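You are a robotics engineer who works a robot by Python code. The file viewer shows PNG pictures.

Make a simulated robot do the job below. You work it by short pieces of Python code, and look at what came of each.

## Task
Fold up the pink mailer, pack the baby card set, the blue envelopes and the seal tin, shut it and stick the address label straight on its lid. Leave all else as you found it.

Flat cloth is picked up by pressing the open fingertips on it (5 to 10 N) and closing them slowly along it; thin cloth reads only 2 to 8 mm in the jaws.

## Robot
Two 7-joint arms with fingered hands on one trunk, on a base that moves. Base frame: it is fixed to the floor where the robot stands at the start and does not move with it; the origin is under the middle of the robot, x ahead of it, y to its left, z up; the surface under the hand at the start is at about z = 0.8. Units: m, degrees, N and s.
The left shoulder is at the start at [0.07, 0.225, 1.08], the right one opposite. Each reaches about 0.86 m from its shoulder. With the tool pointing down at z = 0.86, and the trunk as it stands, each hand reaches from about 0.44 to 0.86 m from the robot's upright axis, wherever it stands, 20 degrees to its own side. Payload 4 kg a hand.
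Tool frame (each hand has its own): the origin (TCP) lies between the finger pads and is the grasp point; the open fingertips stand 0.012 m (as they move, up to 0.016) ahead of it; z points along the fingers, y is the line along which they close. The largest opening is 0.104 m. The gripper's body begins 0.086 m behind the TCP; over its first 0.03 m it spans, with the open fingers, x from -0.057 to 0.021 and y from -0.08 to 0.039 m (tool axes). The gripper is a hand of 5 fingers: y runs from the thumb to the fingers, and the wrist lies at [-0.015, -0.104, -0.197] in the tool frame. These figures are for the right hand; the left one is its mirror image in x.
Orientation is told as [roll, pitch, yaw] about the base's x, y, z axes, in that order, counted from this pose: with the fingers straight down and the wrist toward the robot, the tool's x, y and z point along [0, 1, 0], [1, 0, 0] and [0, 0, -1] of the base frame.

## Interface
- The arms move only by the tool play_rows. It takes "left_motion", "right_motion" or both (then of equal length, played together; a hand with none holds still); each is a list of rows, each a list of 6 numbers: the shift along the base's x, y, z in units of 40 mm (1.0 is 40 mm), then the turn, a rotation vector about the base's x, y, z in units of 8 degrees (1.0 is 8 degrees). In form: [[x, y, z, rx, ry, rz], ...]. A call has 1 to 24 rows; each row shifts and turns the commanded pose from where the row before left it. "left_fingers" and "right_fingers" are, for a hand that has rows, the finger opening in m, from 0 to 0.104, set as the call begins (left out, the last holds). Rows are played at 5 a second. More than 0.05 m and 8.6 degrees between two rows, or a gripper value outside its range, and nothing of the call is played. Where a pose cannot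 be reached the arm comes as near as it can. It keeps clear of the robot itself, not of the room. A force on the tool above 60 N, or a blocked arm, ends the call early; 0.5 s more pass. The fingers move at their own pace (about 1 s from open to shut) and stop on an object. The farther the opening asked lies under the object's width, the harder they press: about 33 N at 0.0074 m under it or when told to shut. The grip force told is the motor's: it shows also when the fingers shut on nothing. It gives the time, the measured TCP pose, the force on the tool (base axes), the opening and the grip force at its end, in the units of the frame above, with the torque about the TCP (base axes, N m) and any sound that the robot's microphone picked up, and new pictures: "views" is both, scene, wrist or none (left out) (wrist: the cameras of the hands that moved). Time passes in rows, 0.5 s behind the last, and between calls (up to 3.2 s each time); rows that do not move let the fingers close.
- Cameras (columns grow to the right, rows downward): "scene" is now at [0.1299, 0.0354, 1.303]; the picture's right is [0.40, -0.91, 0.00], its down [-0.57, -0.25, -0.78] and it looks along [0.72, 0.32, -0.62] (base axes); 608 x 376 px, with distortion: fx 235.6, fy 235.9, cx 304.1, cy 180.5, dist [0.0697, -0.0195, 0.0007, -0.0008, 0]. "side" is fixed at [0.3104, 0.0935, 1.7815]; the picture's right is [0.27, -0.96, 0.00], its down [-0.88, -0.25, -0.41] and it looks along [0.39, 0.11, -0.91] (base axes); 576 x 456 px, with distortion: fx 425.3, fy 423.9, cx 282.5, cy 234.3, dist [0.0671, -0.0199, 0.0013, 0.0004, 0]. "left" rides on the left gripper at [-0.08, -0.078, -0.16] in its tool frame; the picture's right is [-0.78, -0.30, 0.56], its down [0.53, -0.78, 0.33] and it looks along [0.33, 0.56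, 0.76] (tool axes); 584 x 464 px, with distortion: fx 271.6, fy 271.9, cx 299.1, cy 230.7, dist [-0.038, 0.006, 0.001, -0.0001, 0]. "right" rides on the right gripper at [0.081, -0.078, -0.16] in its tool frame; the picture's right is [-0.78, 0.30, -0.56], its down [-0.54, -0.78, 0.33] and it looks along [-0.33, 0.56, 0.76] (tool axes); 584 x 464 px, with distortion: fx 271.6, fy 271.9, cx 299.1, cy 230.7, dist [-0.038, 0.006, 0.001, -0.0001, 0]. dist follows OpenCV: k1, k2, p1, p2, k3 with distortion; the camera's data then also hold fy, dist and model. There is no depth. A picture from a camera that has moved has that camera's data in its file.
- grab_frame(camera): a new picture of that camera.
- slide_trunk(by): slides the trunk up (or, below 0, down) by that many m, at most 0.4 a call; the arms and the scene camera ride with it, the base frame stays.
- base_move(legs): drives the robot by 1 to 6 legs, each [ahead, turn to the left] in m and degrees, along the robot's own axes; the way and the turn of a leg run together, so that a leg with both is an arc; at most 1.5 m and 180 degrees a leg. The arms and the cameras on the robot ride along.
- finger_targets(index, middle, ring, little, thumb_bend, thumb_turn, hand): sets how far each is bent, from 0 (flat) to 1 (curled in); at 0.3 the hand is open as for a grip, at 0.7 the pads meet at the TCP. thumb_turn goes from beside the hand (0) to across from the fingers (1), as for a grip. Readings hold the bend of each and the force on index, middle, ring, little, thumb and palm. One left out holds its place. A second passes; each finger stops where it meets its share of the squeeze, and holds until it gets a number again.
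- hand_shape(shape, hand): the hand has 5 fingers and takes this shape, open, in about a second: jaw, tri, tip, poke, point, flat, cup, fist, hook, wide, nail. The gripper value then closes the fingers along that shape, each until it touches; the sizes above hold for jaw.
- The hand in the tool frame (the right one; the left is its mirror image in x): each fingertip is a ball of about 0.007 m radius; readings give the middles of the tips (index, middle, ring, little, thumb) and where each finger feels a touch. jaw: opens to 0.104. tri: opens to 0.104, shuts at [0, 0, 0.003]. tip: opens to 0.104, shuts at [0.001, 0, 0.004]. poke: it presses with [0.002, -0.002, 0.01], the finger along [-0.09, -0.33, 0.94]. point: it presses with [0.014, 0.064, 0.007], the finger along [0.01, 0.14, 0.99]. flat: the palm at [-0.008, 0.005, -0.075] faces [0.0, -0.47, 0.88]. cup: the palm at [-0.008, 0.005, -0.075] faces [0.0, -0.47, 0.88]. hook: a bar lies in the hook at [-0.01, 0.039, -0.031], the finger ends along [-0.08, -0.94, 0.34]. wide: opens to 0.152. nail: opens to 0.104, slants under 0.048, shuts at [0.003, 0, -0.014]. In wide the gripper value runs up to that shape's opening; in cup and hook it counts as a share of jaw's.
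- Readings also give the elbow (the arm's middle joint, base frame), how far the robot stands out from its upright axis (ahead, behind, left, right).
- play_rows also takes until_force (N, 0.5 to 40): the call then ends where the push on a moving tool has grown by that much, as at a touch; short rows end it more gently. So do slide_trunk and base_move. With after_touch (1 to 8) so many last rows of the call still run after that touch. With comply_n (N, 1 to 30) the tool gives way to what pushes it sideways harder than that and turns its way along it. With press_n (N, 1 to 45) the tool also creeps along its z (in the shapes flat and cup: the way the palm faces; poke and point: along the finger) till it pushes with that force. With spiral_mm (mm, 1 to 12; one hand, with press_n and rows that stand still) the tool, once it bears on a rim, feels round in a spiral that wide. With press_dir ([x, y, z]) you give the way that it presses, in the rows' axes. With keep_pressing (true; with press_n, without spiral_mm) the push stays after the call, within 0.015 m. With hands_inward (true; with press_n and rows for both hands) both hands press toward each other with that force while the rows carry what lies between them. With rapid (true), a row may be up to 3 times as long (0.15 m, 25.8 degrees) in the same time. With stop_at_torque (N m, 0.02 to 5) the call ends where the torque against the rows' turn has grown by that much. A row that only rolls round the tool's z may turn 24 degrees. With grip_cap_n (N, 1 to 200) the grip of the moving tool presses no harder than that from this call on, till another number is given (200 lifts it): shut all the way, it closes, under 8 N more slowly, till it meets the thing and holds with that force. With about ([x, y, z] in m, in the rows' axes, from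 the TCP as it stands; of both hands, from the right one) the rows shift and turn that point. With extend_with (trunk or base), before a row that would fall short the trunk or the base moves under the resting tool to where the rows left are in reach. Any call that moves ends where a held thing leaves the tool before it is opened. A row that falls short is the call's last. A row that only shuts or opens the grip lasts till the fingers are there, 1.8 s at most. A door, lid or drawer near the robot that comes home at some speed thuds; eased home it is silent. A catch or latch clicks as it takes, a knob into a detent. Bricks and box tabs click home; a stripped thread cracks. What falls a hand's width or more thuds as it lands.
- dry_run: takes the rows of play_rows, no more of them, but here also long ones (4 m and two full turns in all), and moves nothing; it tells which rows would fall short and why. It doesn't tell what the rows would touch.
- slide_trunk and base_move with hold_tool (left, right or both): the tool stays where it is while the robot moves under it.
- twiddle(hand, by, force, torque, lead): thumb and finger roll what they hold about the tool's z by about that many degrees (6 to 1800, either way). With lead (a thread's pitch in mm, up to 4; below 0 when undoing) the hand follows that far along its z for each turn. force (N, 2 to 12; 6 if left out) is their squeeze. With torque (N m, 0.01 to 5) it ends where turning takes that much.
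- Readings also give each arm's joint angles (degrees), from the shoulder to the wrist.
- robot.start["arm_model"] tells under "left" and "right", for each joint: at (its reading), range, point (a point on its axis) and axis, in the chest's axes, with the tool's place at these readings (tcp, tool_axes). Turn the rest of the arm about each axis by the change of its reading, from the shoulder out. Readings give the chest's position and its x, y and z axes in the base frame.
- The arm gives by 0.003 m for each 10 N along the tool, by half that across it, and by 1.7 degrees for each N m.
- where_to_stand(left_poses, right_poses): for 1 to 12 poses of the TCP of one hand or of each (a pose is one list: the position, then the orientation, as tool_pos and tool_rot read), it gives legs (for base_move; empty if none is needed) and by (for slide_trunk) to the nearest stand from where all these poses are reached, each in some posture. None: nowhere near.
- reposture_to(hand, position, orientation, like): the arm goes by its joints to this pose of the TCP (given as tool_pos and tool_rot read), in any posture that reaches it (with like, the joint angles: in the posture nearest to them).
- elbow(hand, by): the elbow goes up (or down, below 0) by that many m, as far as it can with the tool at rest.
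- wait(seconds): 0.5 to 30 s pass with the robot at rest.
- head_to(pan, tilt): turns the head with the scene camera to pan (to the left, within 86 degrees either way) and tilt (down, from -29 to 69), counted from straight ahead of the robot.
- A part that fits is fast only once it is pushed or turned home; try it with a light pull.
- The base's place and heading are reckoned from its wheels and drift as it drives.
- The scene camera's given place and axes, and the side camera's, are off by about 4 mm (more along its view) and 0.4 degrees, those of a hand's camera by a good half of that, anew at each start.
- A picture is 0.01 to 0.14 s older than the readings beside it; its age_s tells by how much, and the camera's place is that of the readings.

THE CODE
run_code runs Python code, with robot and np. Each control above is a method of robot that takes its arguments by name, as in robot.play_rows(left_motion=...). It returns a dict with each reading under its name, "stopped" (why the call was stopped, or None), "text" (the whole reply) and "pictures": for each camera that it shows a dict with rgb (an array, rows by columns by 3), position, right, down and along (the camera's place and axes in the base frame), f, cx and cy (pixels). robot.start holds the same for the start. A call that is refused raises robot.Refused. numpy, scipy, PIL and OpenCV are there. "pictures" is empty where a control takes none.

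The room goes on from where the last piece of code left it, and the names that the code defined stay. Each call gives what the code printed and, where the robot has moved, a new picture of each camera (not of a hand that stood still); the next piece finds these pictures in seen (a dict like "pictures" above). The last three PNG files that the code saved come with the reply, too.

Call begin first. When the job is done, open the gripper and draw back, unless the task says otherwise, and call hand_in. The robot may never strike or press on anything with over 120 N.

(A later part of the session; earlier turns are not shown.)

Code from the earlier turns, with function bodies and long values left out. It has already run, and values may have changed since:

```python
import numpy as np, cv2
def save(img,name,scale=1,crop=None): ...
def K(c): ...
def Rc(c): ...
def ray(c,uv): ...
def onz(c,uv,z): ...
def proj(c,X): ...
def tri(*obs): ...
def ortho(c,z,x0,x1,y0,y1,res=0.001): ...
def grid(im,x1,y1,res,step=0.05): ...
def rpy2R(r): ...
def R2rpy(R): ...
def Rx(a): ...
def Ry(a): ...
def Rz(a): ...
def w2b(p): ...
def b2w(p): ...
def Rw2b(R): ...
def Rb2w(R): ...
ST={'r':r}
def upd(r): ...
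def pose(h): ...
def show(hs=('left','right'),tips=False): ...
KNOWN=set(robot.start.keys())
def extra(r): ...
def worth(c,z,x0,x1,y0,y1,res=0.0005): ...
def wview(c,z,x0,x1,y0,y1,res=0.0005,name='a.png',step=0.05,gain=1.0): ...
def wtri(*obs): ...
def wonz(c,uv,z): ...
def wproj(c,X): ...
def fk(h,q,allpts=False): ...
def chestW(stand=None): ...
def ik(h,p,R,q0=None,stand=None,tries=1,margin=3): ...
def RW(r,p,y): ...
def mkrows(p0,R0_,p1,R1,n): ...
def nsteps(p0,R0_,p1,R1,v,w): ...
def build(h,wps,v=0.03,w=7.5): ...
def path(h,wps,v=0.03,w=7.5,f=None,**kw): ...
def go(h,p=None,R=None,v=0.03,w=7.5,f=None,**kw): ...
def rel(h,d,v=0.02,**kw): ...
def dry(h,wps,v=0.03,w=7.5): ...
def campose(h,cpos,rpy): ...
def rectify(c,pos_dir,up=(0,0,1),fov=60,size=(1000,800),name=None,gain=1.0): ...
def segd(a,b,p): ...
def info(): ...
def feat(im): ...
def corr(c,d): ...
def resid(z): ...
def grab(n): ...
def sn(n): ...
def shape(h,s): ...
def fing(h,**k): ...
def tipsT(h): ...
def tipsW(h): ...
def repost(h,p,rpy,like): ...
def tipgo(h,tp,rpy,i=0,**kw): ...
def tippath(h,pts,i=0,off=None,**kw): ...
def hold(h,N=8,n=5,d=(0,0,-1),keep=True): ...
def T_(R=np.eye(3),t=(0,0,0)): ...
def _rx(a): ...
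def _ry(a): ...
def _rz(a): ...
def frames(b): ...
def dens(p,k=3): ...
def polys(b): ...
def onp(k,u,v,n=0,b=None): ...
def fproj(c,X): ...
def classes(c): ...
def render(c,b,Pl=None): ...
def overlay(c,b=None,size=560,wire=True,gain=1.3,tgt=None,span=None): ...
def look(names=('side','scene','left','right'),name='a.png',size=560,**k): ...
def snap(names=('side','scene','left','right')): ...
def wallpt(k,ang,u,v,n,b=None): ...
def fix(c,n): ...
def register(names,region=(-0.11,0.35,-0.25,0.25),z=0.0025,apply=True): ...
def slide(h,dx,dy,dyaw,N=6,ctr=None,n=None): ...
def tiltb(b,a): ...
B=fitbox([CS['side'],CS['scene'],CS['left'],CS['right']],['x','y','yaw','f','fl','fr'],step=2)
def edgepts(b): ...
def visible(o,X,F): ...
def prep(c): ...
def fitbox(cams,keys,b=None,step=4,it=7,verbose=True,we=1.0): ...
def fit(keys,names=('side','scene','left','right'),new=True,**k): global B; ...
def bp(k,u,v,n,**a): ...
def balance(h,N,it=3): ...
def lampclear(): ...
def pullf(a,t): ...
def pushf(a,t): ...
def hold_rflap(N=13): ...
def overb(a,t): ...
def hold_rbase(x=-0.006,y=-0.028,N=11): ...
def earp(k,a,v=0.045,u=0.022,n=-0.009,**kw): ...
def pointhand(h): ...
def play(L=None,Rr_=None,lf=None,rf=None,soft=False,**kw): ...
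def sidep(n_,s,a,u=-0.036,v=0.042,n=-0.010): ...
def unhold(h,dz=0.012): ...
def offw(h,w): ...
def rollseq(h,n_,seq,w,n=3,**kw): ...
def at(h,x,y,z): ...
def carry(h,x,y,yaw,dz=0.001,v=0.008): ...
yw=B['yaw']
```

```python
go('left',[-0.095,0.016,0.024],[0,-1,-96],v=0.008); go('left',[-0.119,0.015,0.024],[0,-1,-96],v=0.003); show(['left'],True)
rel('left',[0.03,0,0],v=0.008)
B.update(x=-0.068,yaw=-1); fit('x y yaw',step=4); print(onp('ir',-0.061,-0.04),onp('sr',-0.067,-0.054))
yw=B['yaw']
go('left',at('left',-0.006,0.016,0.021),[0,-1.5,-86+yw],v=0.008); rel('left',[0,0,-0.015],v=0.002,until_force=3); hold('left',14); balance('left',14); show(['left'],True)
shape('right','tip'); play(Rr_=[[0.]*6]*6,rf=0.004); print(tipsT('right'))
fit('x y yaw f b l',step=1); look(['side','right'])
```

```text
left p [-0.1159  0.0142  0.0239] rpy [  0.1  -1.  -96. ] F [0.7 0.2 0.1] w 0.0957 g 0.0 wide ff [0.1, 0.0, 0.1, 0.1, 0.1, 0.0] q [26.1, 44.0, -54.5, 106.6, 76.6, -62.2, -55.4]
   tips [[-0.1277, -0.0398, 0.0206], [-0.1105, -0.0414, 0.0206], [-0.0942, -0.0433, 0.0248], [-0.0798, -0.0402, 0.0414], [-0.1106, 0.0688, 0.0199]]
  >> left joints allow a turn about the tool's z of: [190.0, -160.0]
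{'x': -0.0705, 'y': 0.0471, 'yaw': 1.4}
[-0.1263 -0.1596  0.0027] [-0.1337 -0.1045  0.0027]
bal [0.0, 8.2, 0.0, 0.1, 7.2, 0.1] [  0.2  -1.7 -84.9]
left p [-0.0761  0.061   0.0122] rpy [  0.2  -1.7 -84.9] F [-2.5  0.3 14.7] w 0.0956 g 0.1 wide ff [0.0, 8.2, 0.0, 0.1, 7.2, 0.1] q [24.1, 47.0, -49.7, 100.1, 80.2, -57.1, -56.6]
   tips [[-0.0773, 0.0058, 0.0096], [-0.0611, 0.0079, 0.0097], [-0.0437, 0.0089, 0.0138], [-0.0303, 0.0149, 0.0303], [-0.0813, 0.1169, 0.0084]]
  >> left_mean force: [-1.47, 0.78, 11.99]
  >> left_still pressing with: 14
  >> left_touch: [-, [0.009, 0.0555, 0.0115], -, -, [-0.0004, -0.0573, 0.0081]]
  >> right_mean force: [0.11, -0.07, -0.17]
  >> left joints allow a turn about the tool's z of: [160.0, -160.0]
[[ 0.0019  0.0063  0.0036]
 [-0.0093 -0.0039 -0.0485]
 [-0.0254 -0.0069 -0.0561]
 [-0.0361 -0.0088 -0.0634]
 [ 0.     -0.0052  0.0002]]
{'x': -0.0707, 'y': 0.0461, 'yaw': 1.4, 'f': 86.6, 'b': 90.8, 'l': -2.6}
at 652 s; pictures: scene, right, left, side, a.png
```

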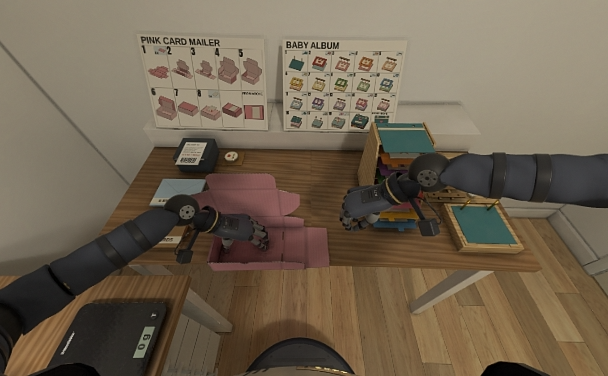

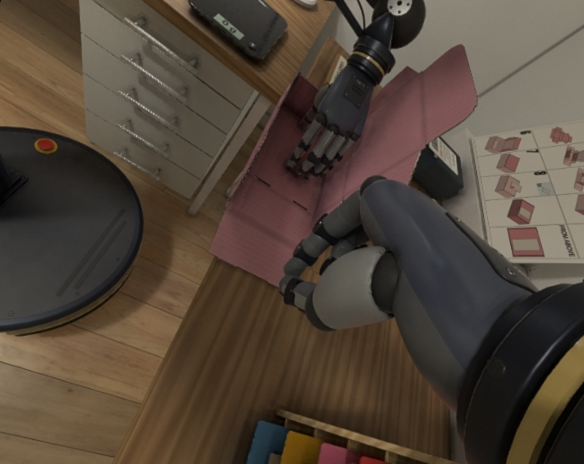

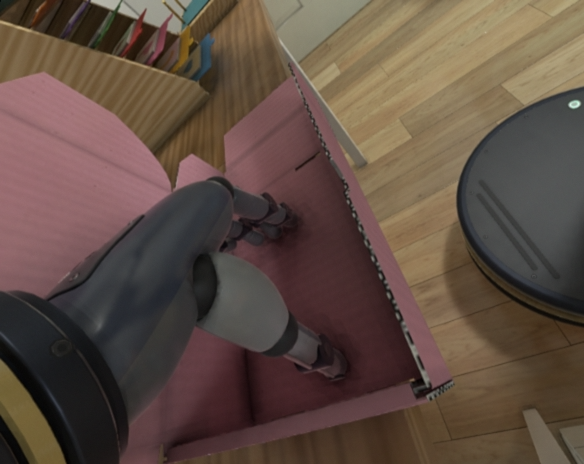

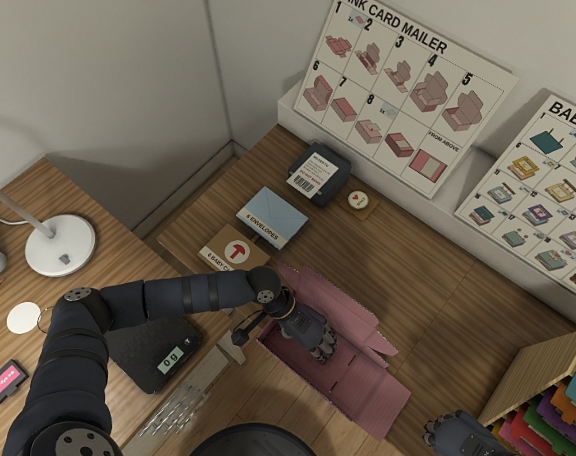

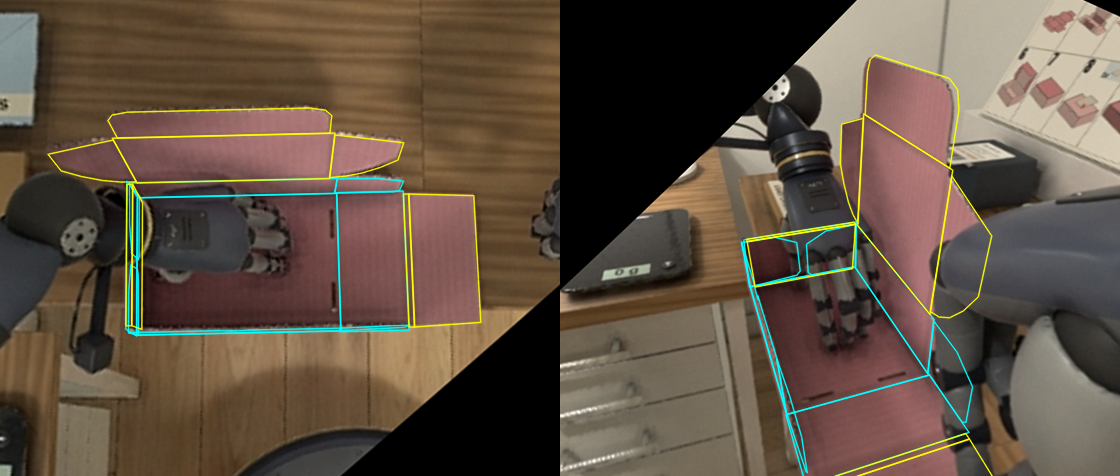

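```python
yw=B['yaw']; OFF=np.array([0.001,0.008,0.0036])
st=earp('br',0,0.047,0.025,-0.022); print(st)
wps=[(st+[-0.02,-0.06,0.07],[0,-20,78]),(st+[0,-0.03,0.0],[0,-33,78+yw]),(st,[0,-33,78+yw])]
tippath('right',wps,off=OFF,v=0.02); show(['right'],True); info()
tippath('right',[(earp('br',a,u=0.025,b=90.5),[0,-33,yy+yw],3) for a,yy in [(0,78),(15,76),(30,72),(45,68),(60,63)]],off=OFF); show(['right'],True)
B.update(br=58); fit('x y yaw br',step=2); look(tgt=onp('base',0.02,-0.1,0.04),span=0.25,name='b.png',names=['side','right'])
```

```text
[ 0.0205 -0.0928  0.028 ]
right p [ 0.0193 -0.0989  0.026 ] rpy [ -0.3 -33.2  79.4] F [-0.4  0.7 -0.5] w 0.0047 g 0.1 tip ff [0.0, 0.0, 0.0, 0.0, 0.1, 0.1] q [40.6, 31.2, -71.8, 73.5, 136.7, -34.2, -97.4]
   tips [[0.0197, -0.0894, 0.0271], [0.0222, -0.1293, 0.0626], [0.0373, -0.1395, 0.0693], [0.0463, -0.1454, 0.0739], [0.0186, -0.106, 0.0183]]
  >> left_still pressing with: 14
  >> left_touch: [-, [0.0079, 0.0566, 0.0123], -, -, [-0.0012, -0.0595, 0.0091]]
  >> right joints allow a turn about the tool's z of: [70.0, -120.0]
chest [-0.4928 -0.1008  0.4691] head 0.5 elbows [-0.315  0.357  0.262] [-0.223 -0.48   0.252]
lamp clearance 0.223
right p [-0.0391 -0.0874  0.0275] rpy [  0.2 -32.9  64.2] F [ 0.7 -0.2  0.8] w 0.0047 g 0.1 tip ff [0.8, 0.1, 0.0, 0.0, 0.0, 0.1] q [36.0, 39.1, -80.5, 95.7, 130.4, -2.4, -86.0]
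   tips [[-0.0363, -0.0782, 0.0285], [-0.0439, -0.1173, 0.0642], [-0.0318, -0.1311, 0.0708], [-0.0246, -0.1391, 0.0754], [-0.0418, -0.0939, 0.0198]]
  >> left_still pressing with: 14
  >> left_touch: [-, [0.0089, 0.0562, 0.0119], -, -, [-0.0018, -0.0597, 0.0079]]
  >> right_touch: [[0.0032, 0.0229, -0.0169], -, -, -, -]
  >> right joints allow a turn about the tool's z of: [150.0, -270.0]
{'x': -0.0702, 'y': 0.0464, 'yaw': 1.6, 'br': 58.1}
at 659 s; pictures: scene, right, side, b.png
```

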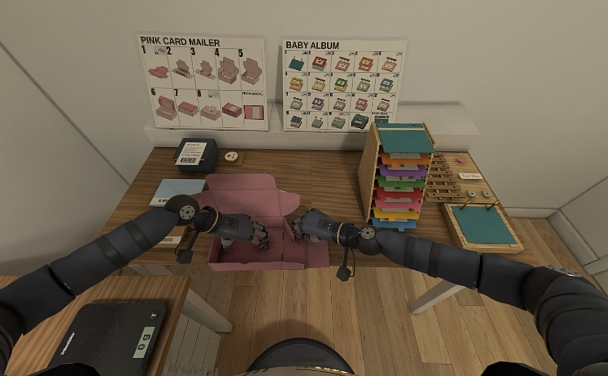

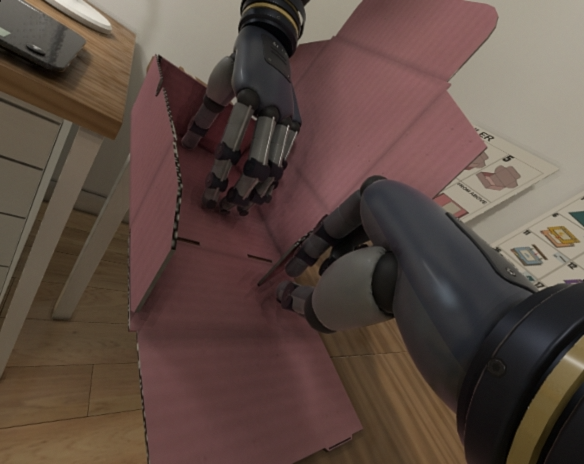

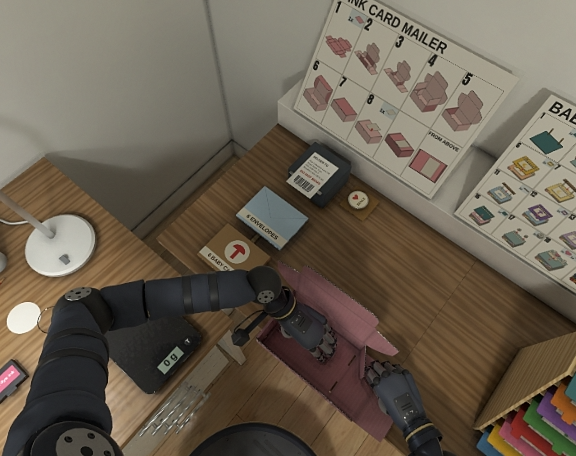

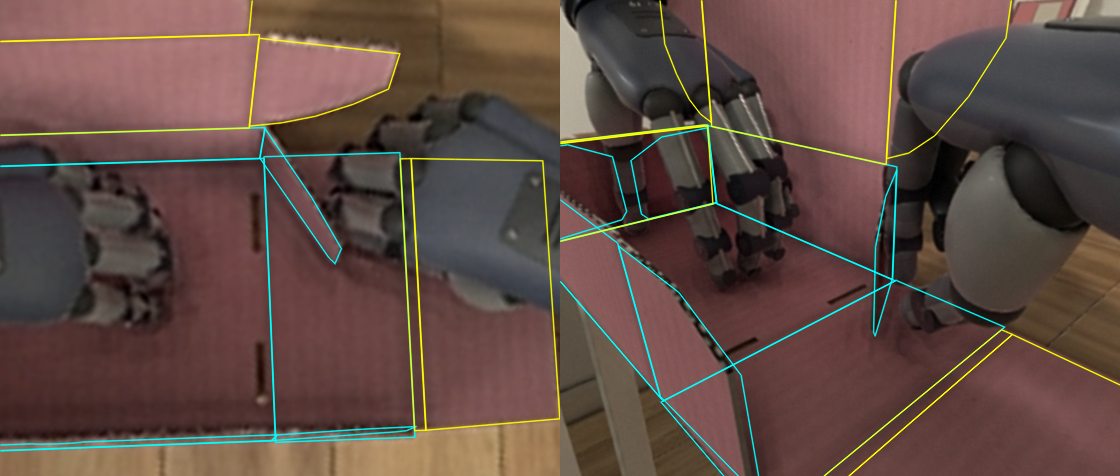

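```python
yw=B['yaw']
tippath('right',[(earp('br',a,u=0.025,b=90.5),[0,-33,yy+yw],3) for a,yy in [(75,59),(90,55),(102,53),(113,52)]],off=OFF); show(['right'],True)
upd(robot.wait(seconds=5)); B.update(br=112); fit('br',step=2)
tippath('right',[(earp('br',a,u=0.025,b=90.5),[0,-33,yy+yw],3) for a,yy in [(95,53),(78,55),(60,55)]],off=OFF); rel('right',[-0.01,-0.03,0.02])
B.update(br=86); fit('x y yaw br',step=2); look(tgt=onp('base',0.0,-0.1,0.04),span=0.25,name='b.png',names=['side','right'])
rel('right',[0,-0.02,0.06]); st=earp('fr',0,0.045,0.026,-0.025)
tippath('right',[(st+[0.03,-0.04,0.085],[0,-27,40]),(st+[-0.01,0,0.07],[0,-27,24]),(st,[0,-29,22])],v=0.02,off=OFF); show(['right'],True); info()
```

```text
right p [-0.0509 -0.0454  0.0265] rpy [  0.3 -33.   53.2] F [-0.4 -0.8  0. ] w 0.0041 g 0.1 tip ff [0.5, 0.0, 0.2, 0.1, 0.0, 0.0] q [39.1, 33.6, -91.0, 100.2, 138.7, 21.2, -89.8]
   tips [[-0.0456, -0.0368, 0.0289], [-0.0612, -0.074, 0.0631], [-0.052, -0.0898, 0.0697], [-0.0464, -0.099, 0.0743], [-0.0547, -0.0513, 0.0188]]
  >> left_still pressing with: 14
  >> left_touch: [-, [0.0081, 0.057, 0.0118], -, -, [-0.0027, -0.0606, 0.0089]]
  >> right_touch: [[0.0036, 0.0165, 0.0056], -, -, -, -]
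  >> right joints allow a turn about the tool's z of: [130.0, -280.0]
{'br': 117.0}
{'x': -0.0704, 'y': 0.0462, 'yaw': 1.6, 'br': 85.8}
right p [-0.1671 -0.1024  0.028 ] rpy [ -0.1 -28.9  22.2] F [-0.7  0.4 -0.3] w 0.0029 g 0.0 tip ff [0.1, 0.0, 0.1, 0.0, 0.1, 0.0] q [27.9, 32.7, -104.3, 119.0, 132.8, 75.7, -87.2]
   tips [[-0.1588, -0.098, 0.0291], [-0.1883, -0.1203, 0.0666], [-0.1882, -0.1384, 0.0738], [-0.1879, -0.149, 0.0787], [-0.1739, -0.1057, 0.0208]]
  >> left_still pressing with: 14
  >> left_touch: [-, [0.0082, 0.0567, 0.0114], -, -, [-0.0032, -0.0619, 0.0075]]
  >> right joints allow a turn about the tool's z of: [120.0, -100.0]
chest [-0.4916 -0.1004  0.4691] head 0.5 elbows [-0.317  0.356  0.257] [-0.286 -0.487  0.214]
lamp clearance 0.223
at 674 s; pictures: scene, right, side, b.png
```

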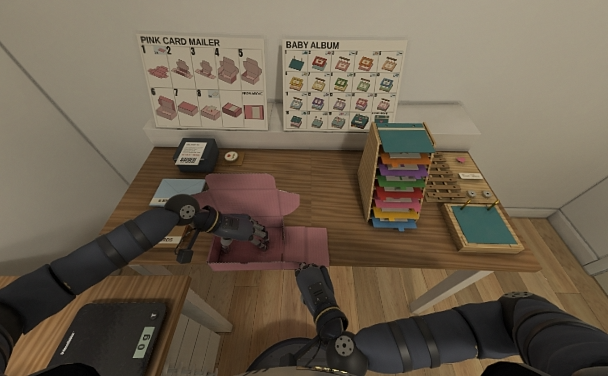

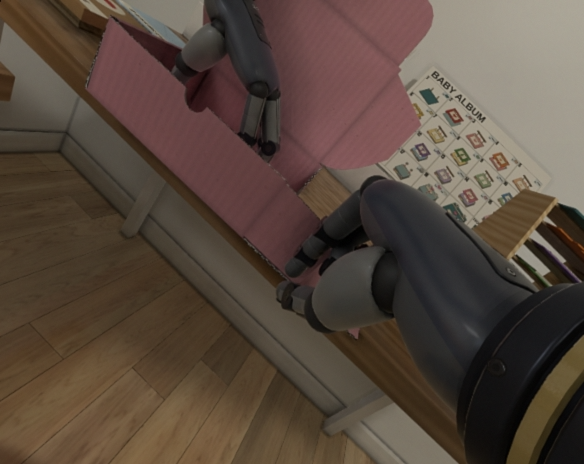

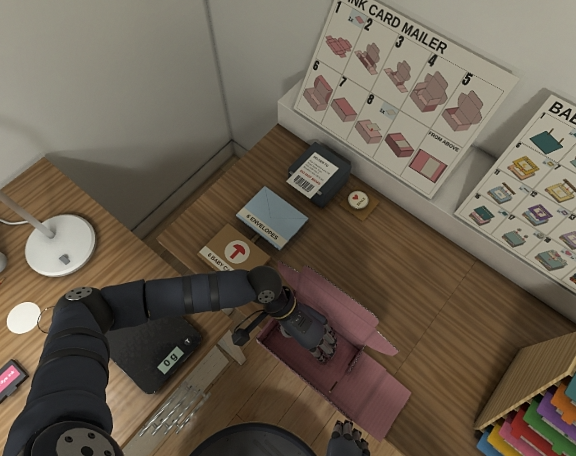

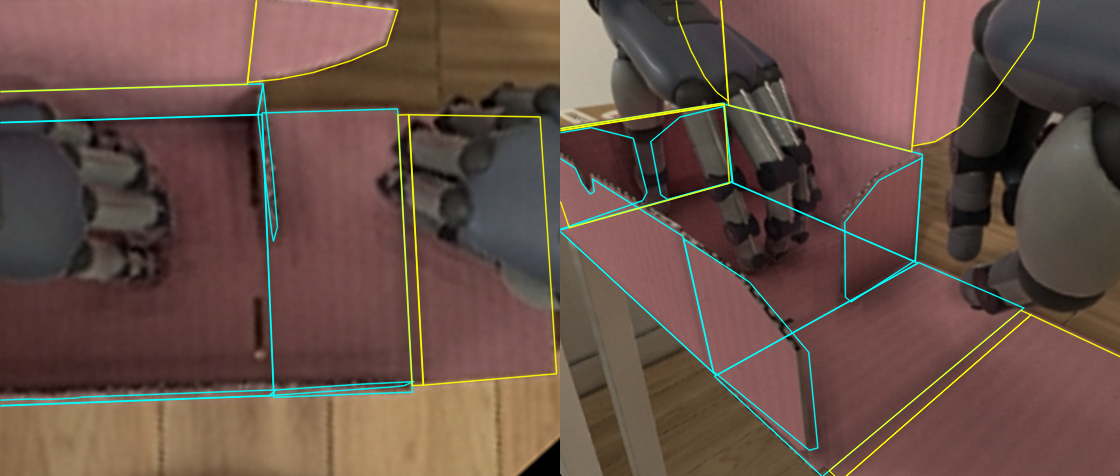

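```python
B['f']=89
tippath('right',[(earp('fr',a,u=0.026),[0,pt,yy],3) for a,yy,pt in [(0,22,-29),(10,24,-29),(22,27,-29),(35,32,-28),(48,38,-28),(60,44,-27)]],off=OFF); show(['right'],True)
B.update(fr=58); fit('x y yaw fr f',step=3); look(tgt=onp('base',-0.03,-0.1,0.04),span=0.25,name='b.png',names=['side','left'])
```

```text
right p [-0.1052 -0.0831  0.0264] rpy [  0.3 -27.   43.8] F [-0.4 -0.1  0.2] w 0.0061 g 0.0 tip ff [0.8, 0.0, 0.0, 0.0, 0.1, 0.0] q [44.0, 37.5, -104.8, 113.7, 144.5, 44.3, -89.0]
   tips [[-0.0994, -0.0766, 0.0273], [-0.1172, -0.1069, 0.0658], [-0.1102, -0.1235, 0.0731], [-0.1059, -0.1331, 0.0781], [-0.1105, -0.0889, 0.0195]]
  >> left_still pressing with: 14
  >> left_touch: [-, [0.0079, 0.0566, 0.0114], -, -, [-0.0037, -0.0616, 0.008]]
  >> right_touch: [[0.002, 0.0235, -0.016], -, -, -, -]
  >> right joints allow a turn about the tool's z of: [140.0, -200.0]
{'x': -0.0709, 'y': 0.0465, 'yaw': 1.7, 'fr': 67.0, 'f': 88.8}
at 679 s; pictures: scene, right, side, b.png
```

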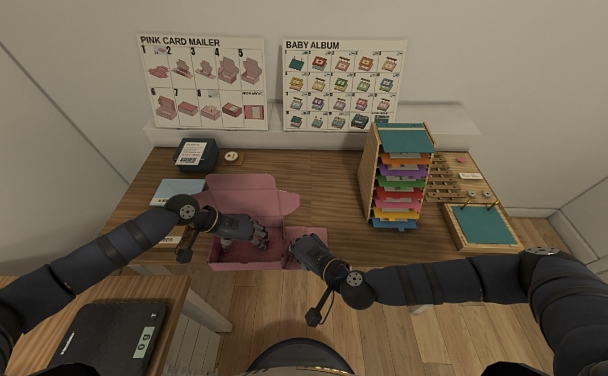

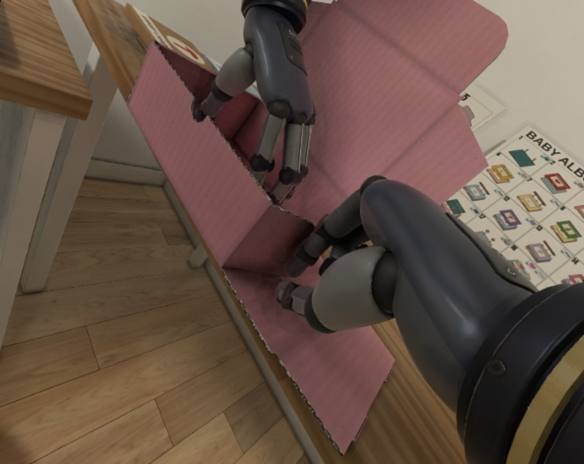

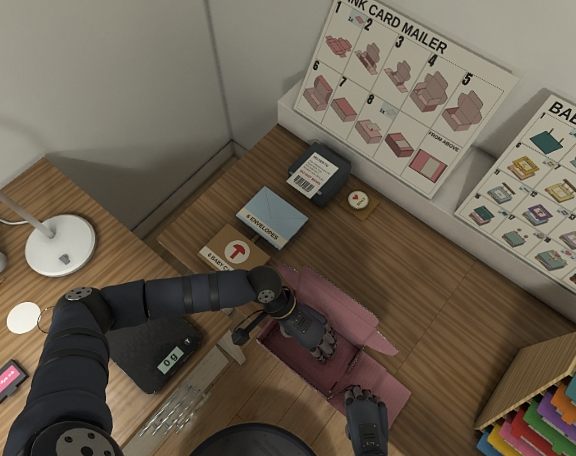

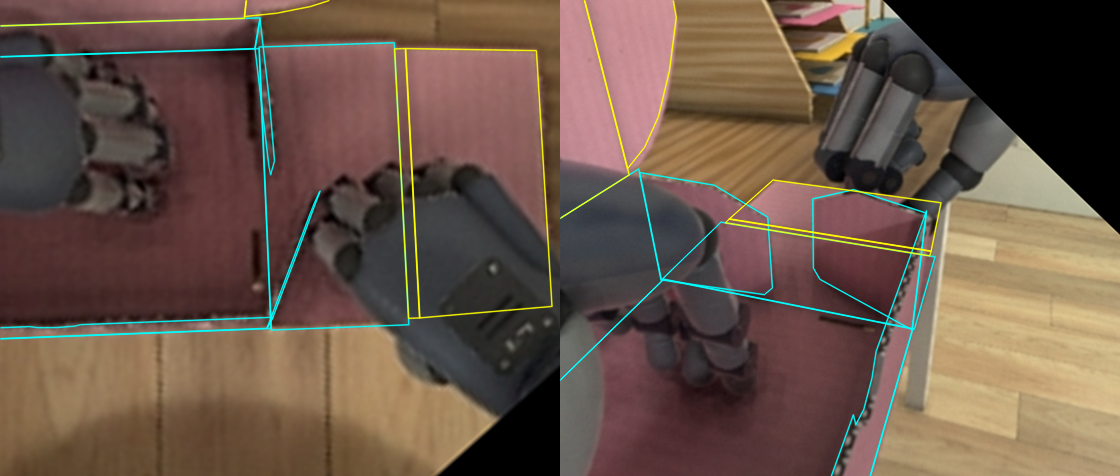

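```python
show(['left','right'])
print(B)
look(['scene','side','right'])
```

```text
left p [-0.0757  0.0628  0.0121] rpy [  0.4  -1.5 -85.1] F [ 0.8  0.4 13.8] w 0.0916 g 0.1 wide ff [0.1, 6.0, 0.1, 0.0, 7.2, 0.0] q [24.3, 47.0, -49.8, 100.2, 80.1, -57.3, -56.6]
right p [-0.1052 -0.0831  0.0264] rpy [  0.3 -27.   43.8] F [-0.4 -0.1  0.2] w 0.0061 g 0.0 tip ff [0.8, 0.0, 0.0, 0.0, 0.1, 0.0] q [44.0, 37.5, -104.8, 113.7, 144.5, 44.3, -89.0]
  >> left_still pressing with: 14
  >> left_touch: [-, [0.0079, 0.0566, 0.0114], -, -, [-0.0037, -0.0616, 0.008]]
  >> right_touch: [[0.002, 0.0235, -0.016], -, -, -, -]
  >> right joints allow a turn about the tool's z of: [140.0, -200.0]
{'x': -0.07088679879876573, 'y': 0.04649476199829579, 'z': 0.0027, 'yaw': 1.6633358865271988, 'roll': 0, 'pitch': 0.0, 'f': 88.78130063234578, 'b': 90.84543152507116, 'l': -2.6459342943228537, 't': 0.0, 'dl': 4.4016296870177145, 'dr': 1.4054510058285143, 'fl': 90, 'fr': 66.99669764370692, 'bl': 90, 'br': 85.79211327226625, 'sl': 90, 'sr': 0.0, 'pl': 90, 'pr': 0.0, 'il': 90, 'ir': 0.0}
at 679 s; pictures: a.png
```

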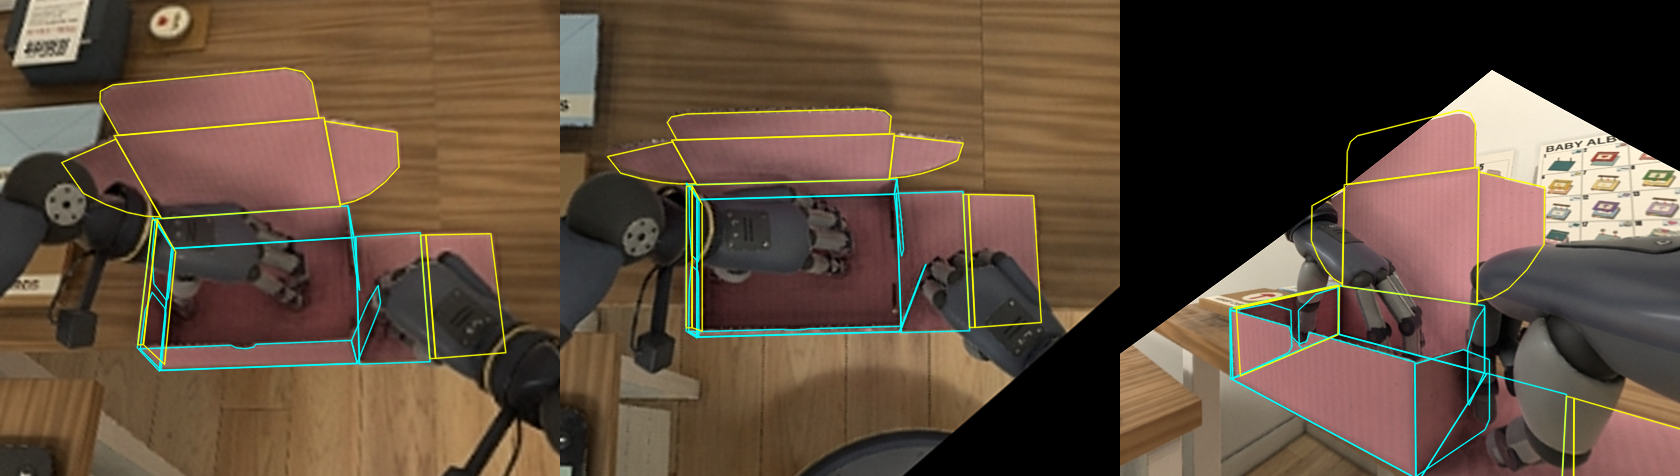

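```python
print(OFF)
for a,pt,yy in [(75,-25,48),(90,-23,52),(102,-21,55),(111,-20,58)]:
    print(a, np.round(earp('fr',a,u=0.026),4))
tippath('right',[(earp('fr',a,u=0.026),[0,pt,yy],3) for a,pt,yy in [(75,-25,48),(90,-23,52)]],off=OFF)
show(['left','right'])
look(['scene','side','right'])
```

```text
[0.001  0.008  0.0036]
75 [-0.0932 -0.0685  0.0296]
90 [-0.0897 -0.0571  0.0297]
102 [-0.089  -0.0475  0.0297]
111 [-0.0899 -0.0404  0.0297]
left p [-0.076   0.0612  0.0116] rpy [  0.4  -1.5 -85.1] F [ 1.4  1.  13.5] w 0.0915 g 0.1 wide ff [0.0, 6.6, 0.0, 0.0, 6.9, 0.0] q [24.2, 47.0, -49.7, 100.2, 80.2, -57.2, -56.6]
right p [-0.095  -0.0617  0.0311] rpy [  0.  -23.   51.8] F [-0.6 -0.5  0.7] w 0.0033 g 0.1 tip ff [0.0, 0.0, 0.0, 0.0, 0.1, 0.0] q [53.2, 34.4, -108.7, 111.6, 156.9, 37.1, -95.0]
  >> left_still pressing with: 14
  >> left_touch: [-, [0.0083, 0.0574, 0.0117], -, -, [-0.004, -0.0605, 0.0082]]
  >> right joints allow a turn about the tool's z of: [130.0, -200.0]
at 680 s; pictures: scene, right, side, a.png
```

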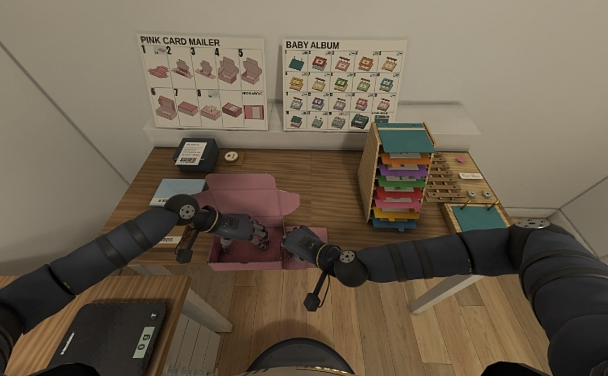

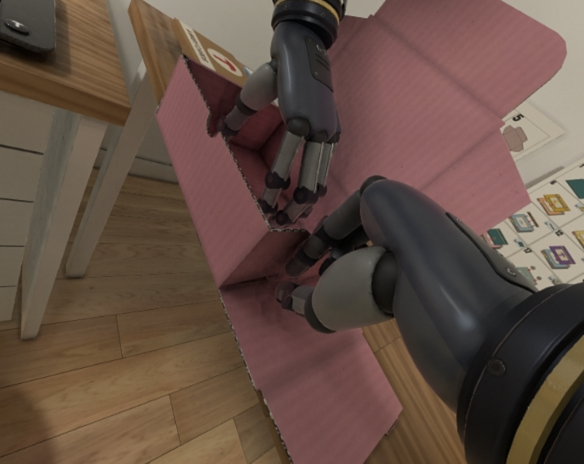

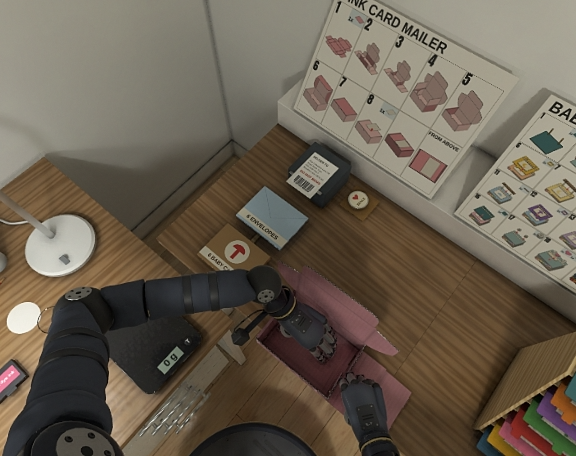

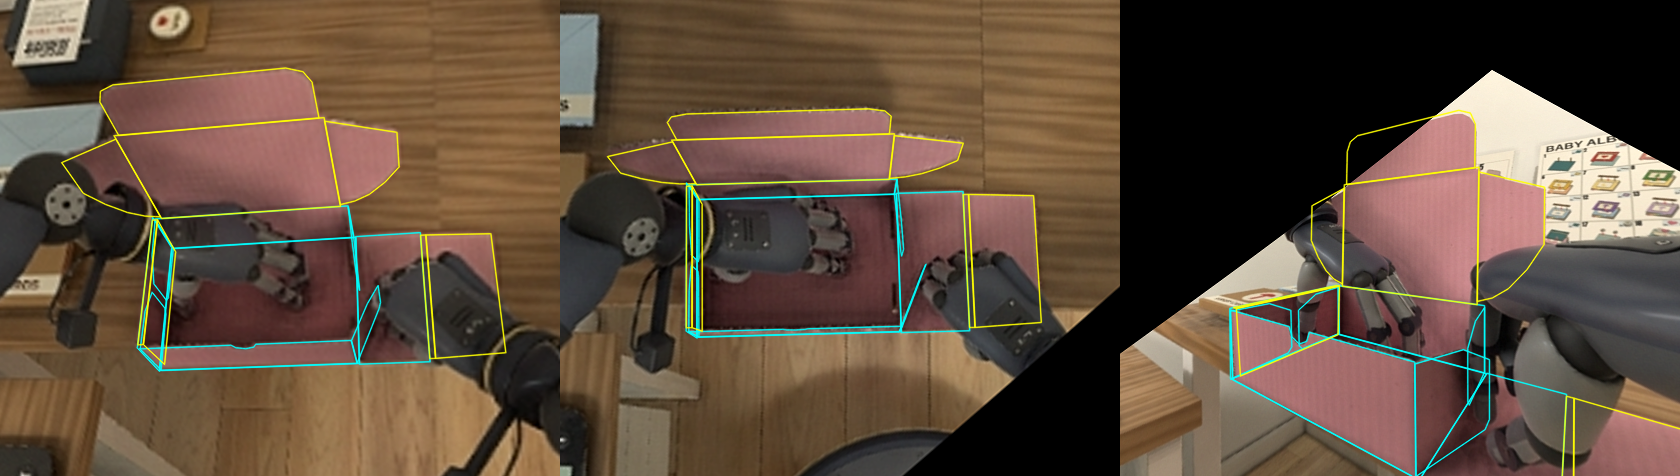

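```python
B['fr']=92
fit('fr f',names=('scene','side','right'))
look(['scene','side','right'],tgt=earp('fr',90,u=0.026),span=0.22)
```

```text
{'fr': 111.7, 'f': 89.2}
at 680 s; pictures: a.png
```

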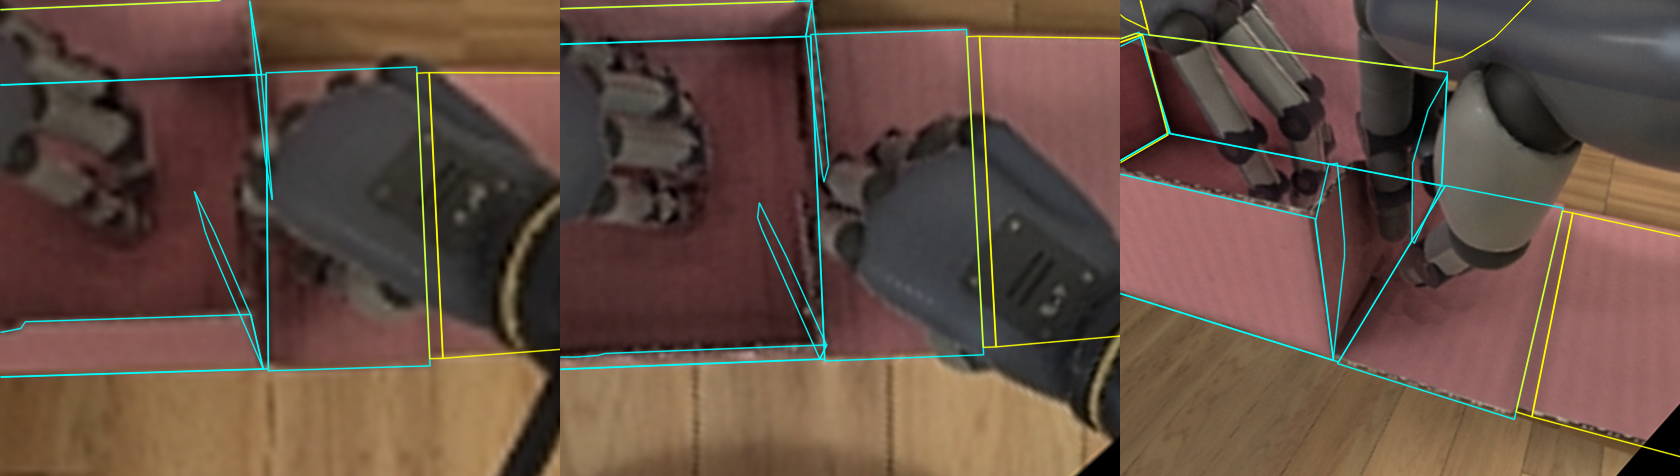

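```python
B['fr']=94
tippath('right',[(earp('fr',a,u=0.026),[0,pt,yy],3) for a,pt,yy in [(102,-21,53),(111,-20,54)]],off=OFF)
show(['left','right'])
snap(('scene','side','right'))
B['fr']=115
look(['scene','side','right'],tgt=earp('fr',90,u=0.026),span=0.22,wire=False)
look(['scene','side','right'],name='b.png',tgt=earp('fr',90,u=0.026),span=0.22)
```

```text
left p [-0.0763  0.0611  0.0114] rpy [  0.3  -1.6 -85.1] F [ 0.2  0.5 14.1] w 0.0912 g 0.0 wide ff [0.1, 6.1, 0.0, 0.1, 7.7, 0.1] q [24.3, 47.0, -49.7, 100.2, 80.1, -57.3, -56.6]
right p [-0.0945 -0.0508  0.0295] rpy [ -0.1 -20.3  53.9] F [-0.5 -0.8 -0.3] w 0.0037 g 0.1 tip ff [0.1, 0.0, 0.0, 0.0, 0.0, 0.1] q [57.2, 30.9, -111.1, 110.1, 163.8, 37.0, -97.5]
  >> left_still pressing with: 14
  >> left_touch: [-, [0.0086, 0.0569, 0.0117], -, -, [-0.0037, -0.0608, 0.0078]]
  >> right joints allow a turn about the tool's z of: [130.0, -190.0]
at 682 s; pictures: scene, right, side, a.png, b.png
```

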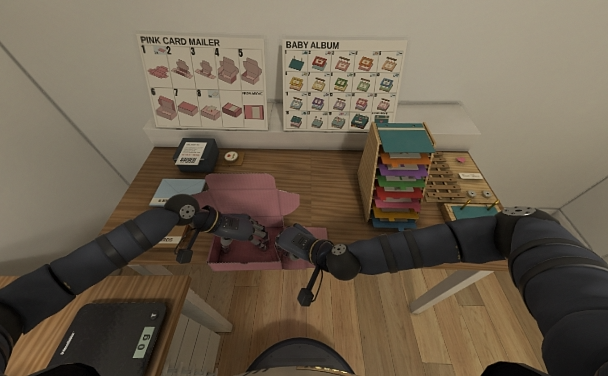

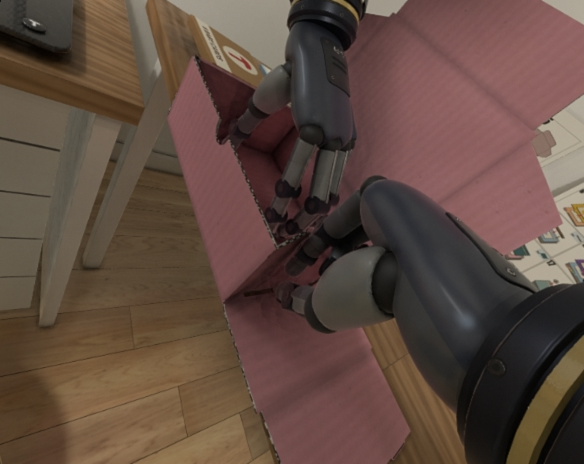

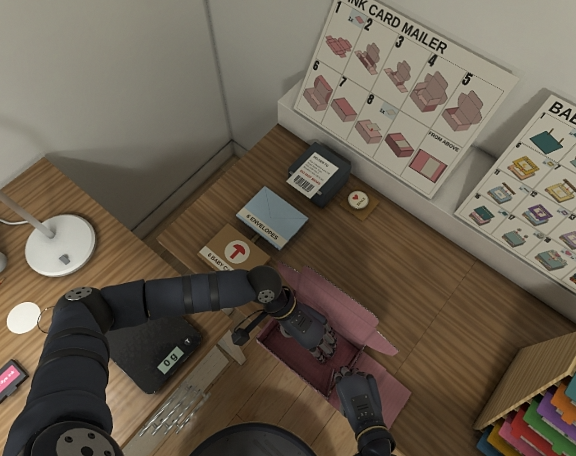

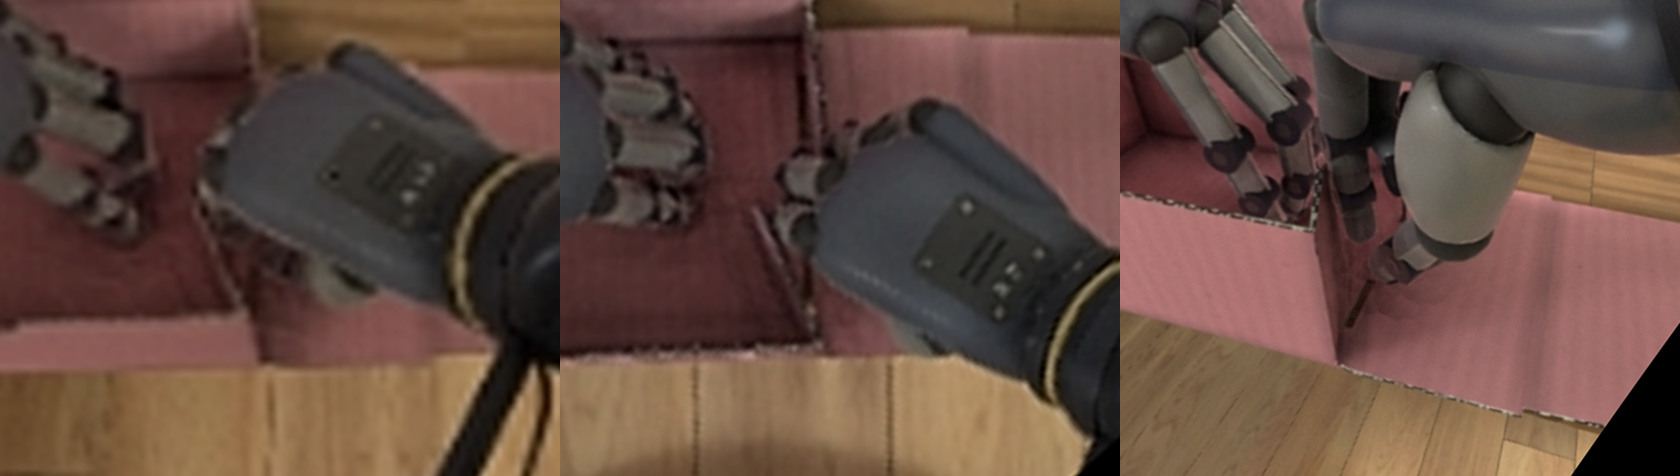

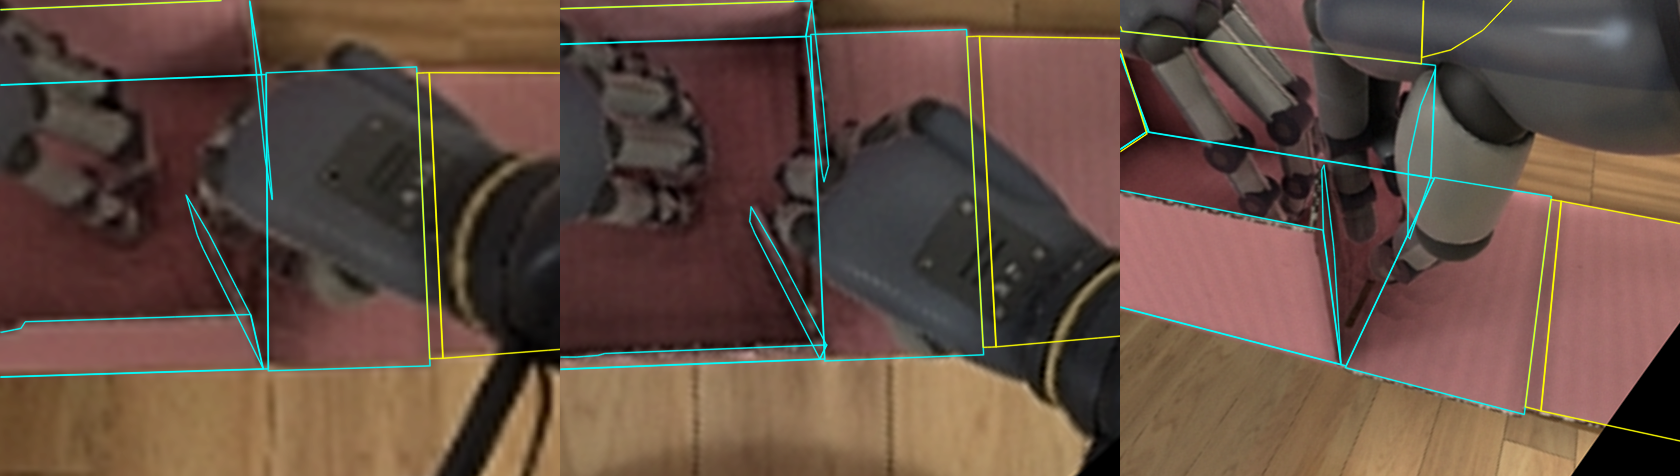

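```python
tippath('right',[(earp('fr',114,u=0.026),[0,-20,51],3)],off=OFF)
upd(robot.wait(seconds=5))
tippath('right',[(earp('fr',a,u=0.026),[0,pt,yy],3) for a,pt,yy in [(95,-21,51),(70,-22,50)]],off=OFF)
rel('right',[0,-0.025,0.0],v=0.012)
rel('right',[0,-0.02,0.07],v=0.02)
show(['left','right'])
B['fr']=87
fit('fr br f',names=('scene','side','right'))
look(['scene','side','right'],tgt=earp('fr',90,u=0.026),span=0.22,wire=False)
look(['scene','side','right'],name='b.png',tgt=earp('fr',90,u=0.026),span=0.22)
```

```text
left p [-0.0763  0.0611  0.0116] rpy [  0.4  -1.6 -85. ] F [ 0.5  0.7 14.1] w 0.0916 g 0.0 wide ff [0.0, 6.8, 0.0, 0.0, 6.9, 0.0] q [24.2, 47.0, -49.7, 100.1, 80.2, -57.2, -56.7]
right p [-0.1028 -0.123   0.1004] rpy [ -0.4 -21.7  50.2] F [0.4 0.4 0.5] w 0.0032 g 0.0 tip ff [0.1, 0.0, 0.0, 0.0, 0.1, 0.1] q [66.1, 46.6, -114.8, 127.5, 163.7, 40.0, -95.8]
  >> left_still pressing with: 14
  >> left_touch: [-, [0.008, 0.0569, 0.0121], -, -, [-0.0034, -0.0609, 0.0077]]
  >> right joints allow a turn about the tool's z of: [20.0, -210.0]
{'fr': 88.3, 'br': 86.3, 'f': 87.7}
at 692 s; pictures: scene, right, side, a.png, b.png
```

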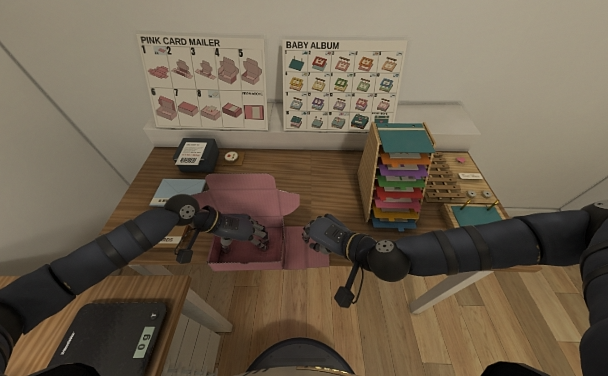

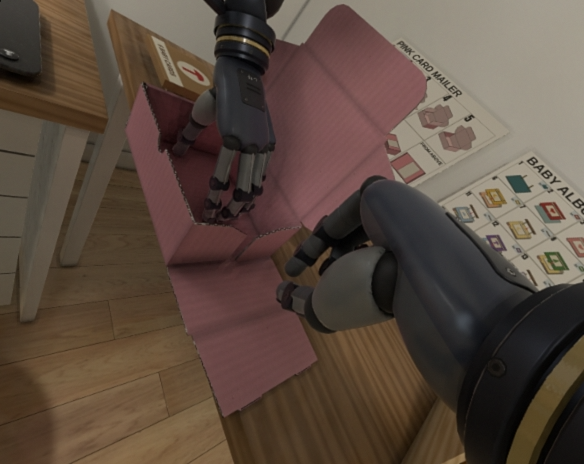

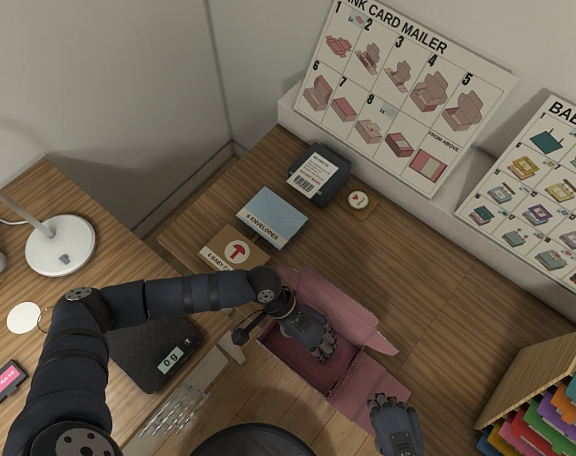

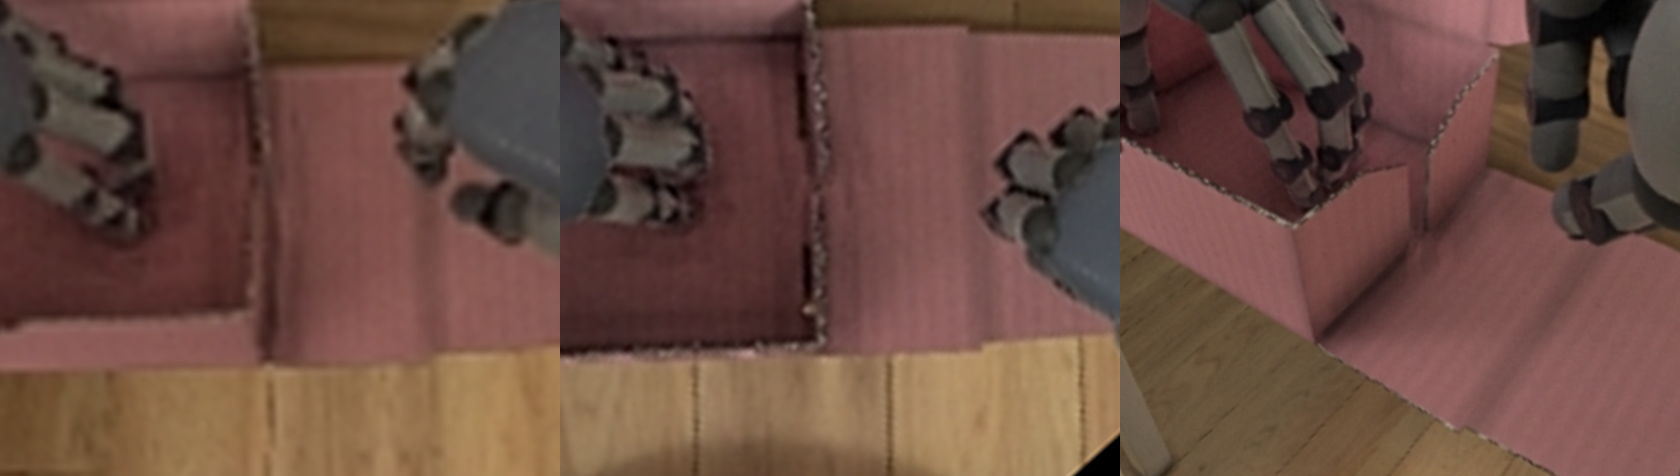

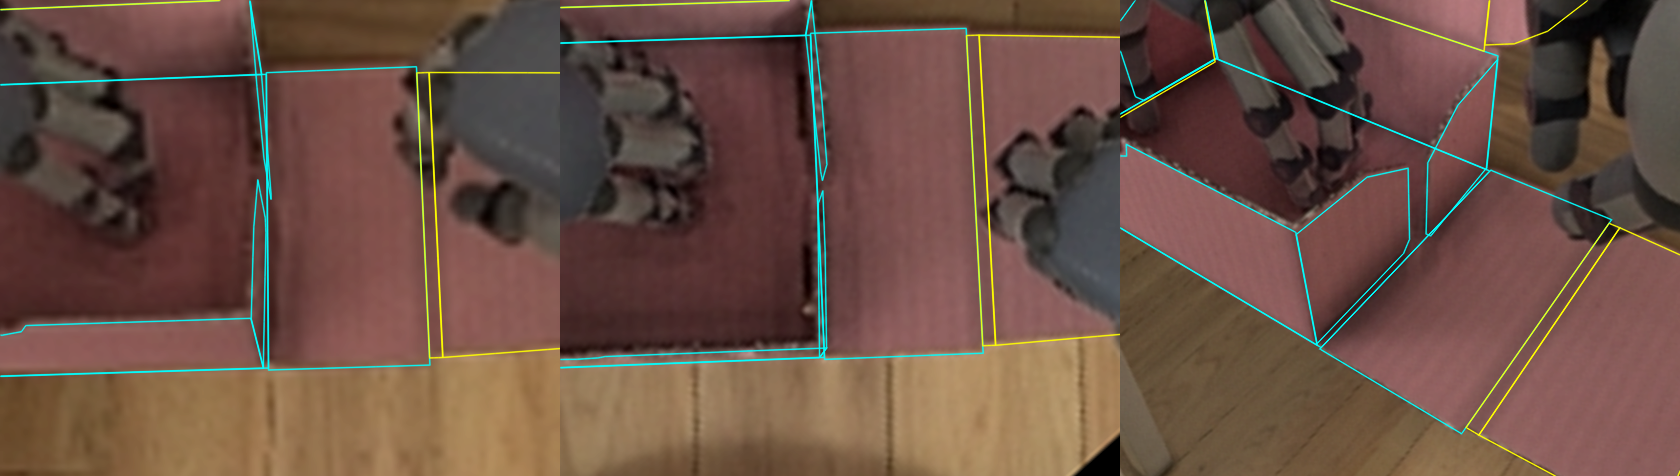

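```python
B['f']=89
```

```text
at 692 s; pictures: none, as the robot has not moved
```

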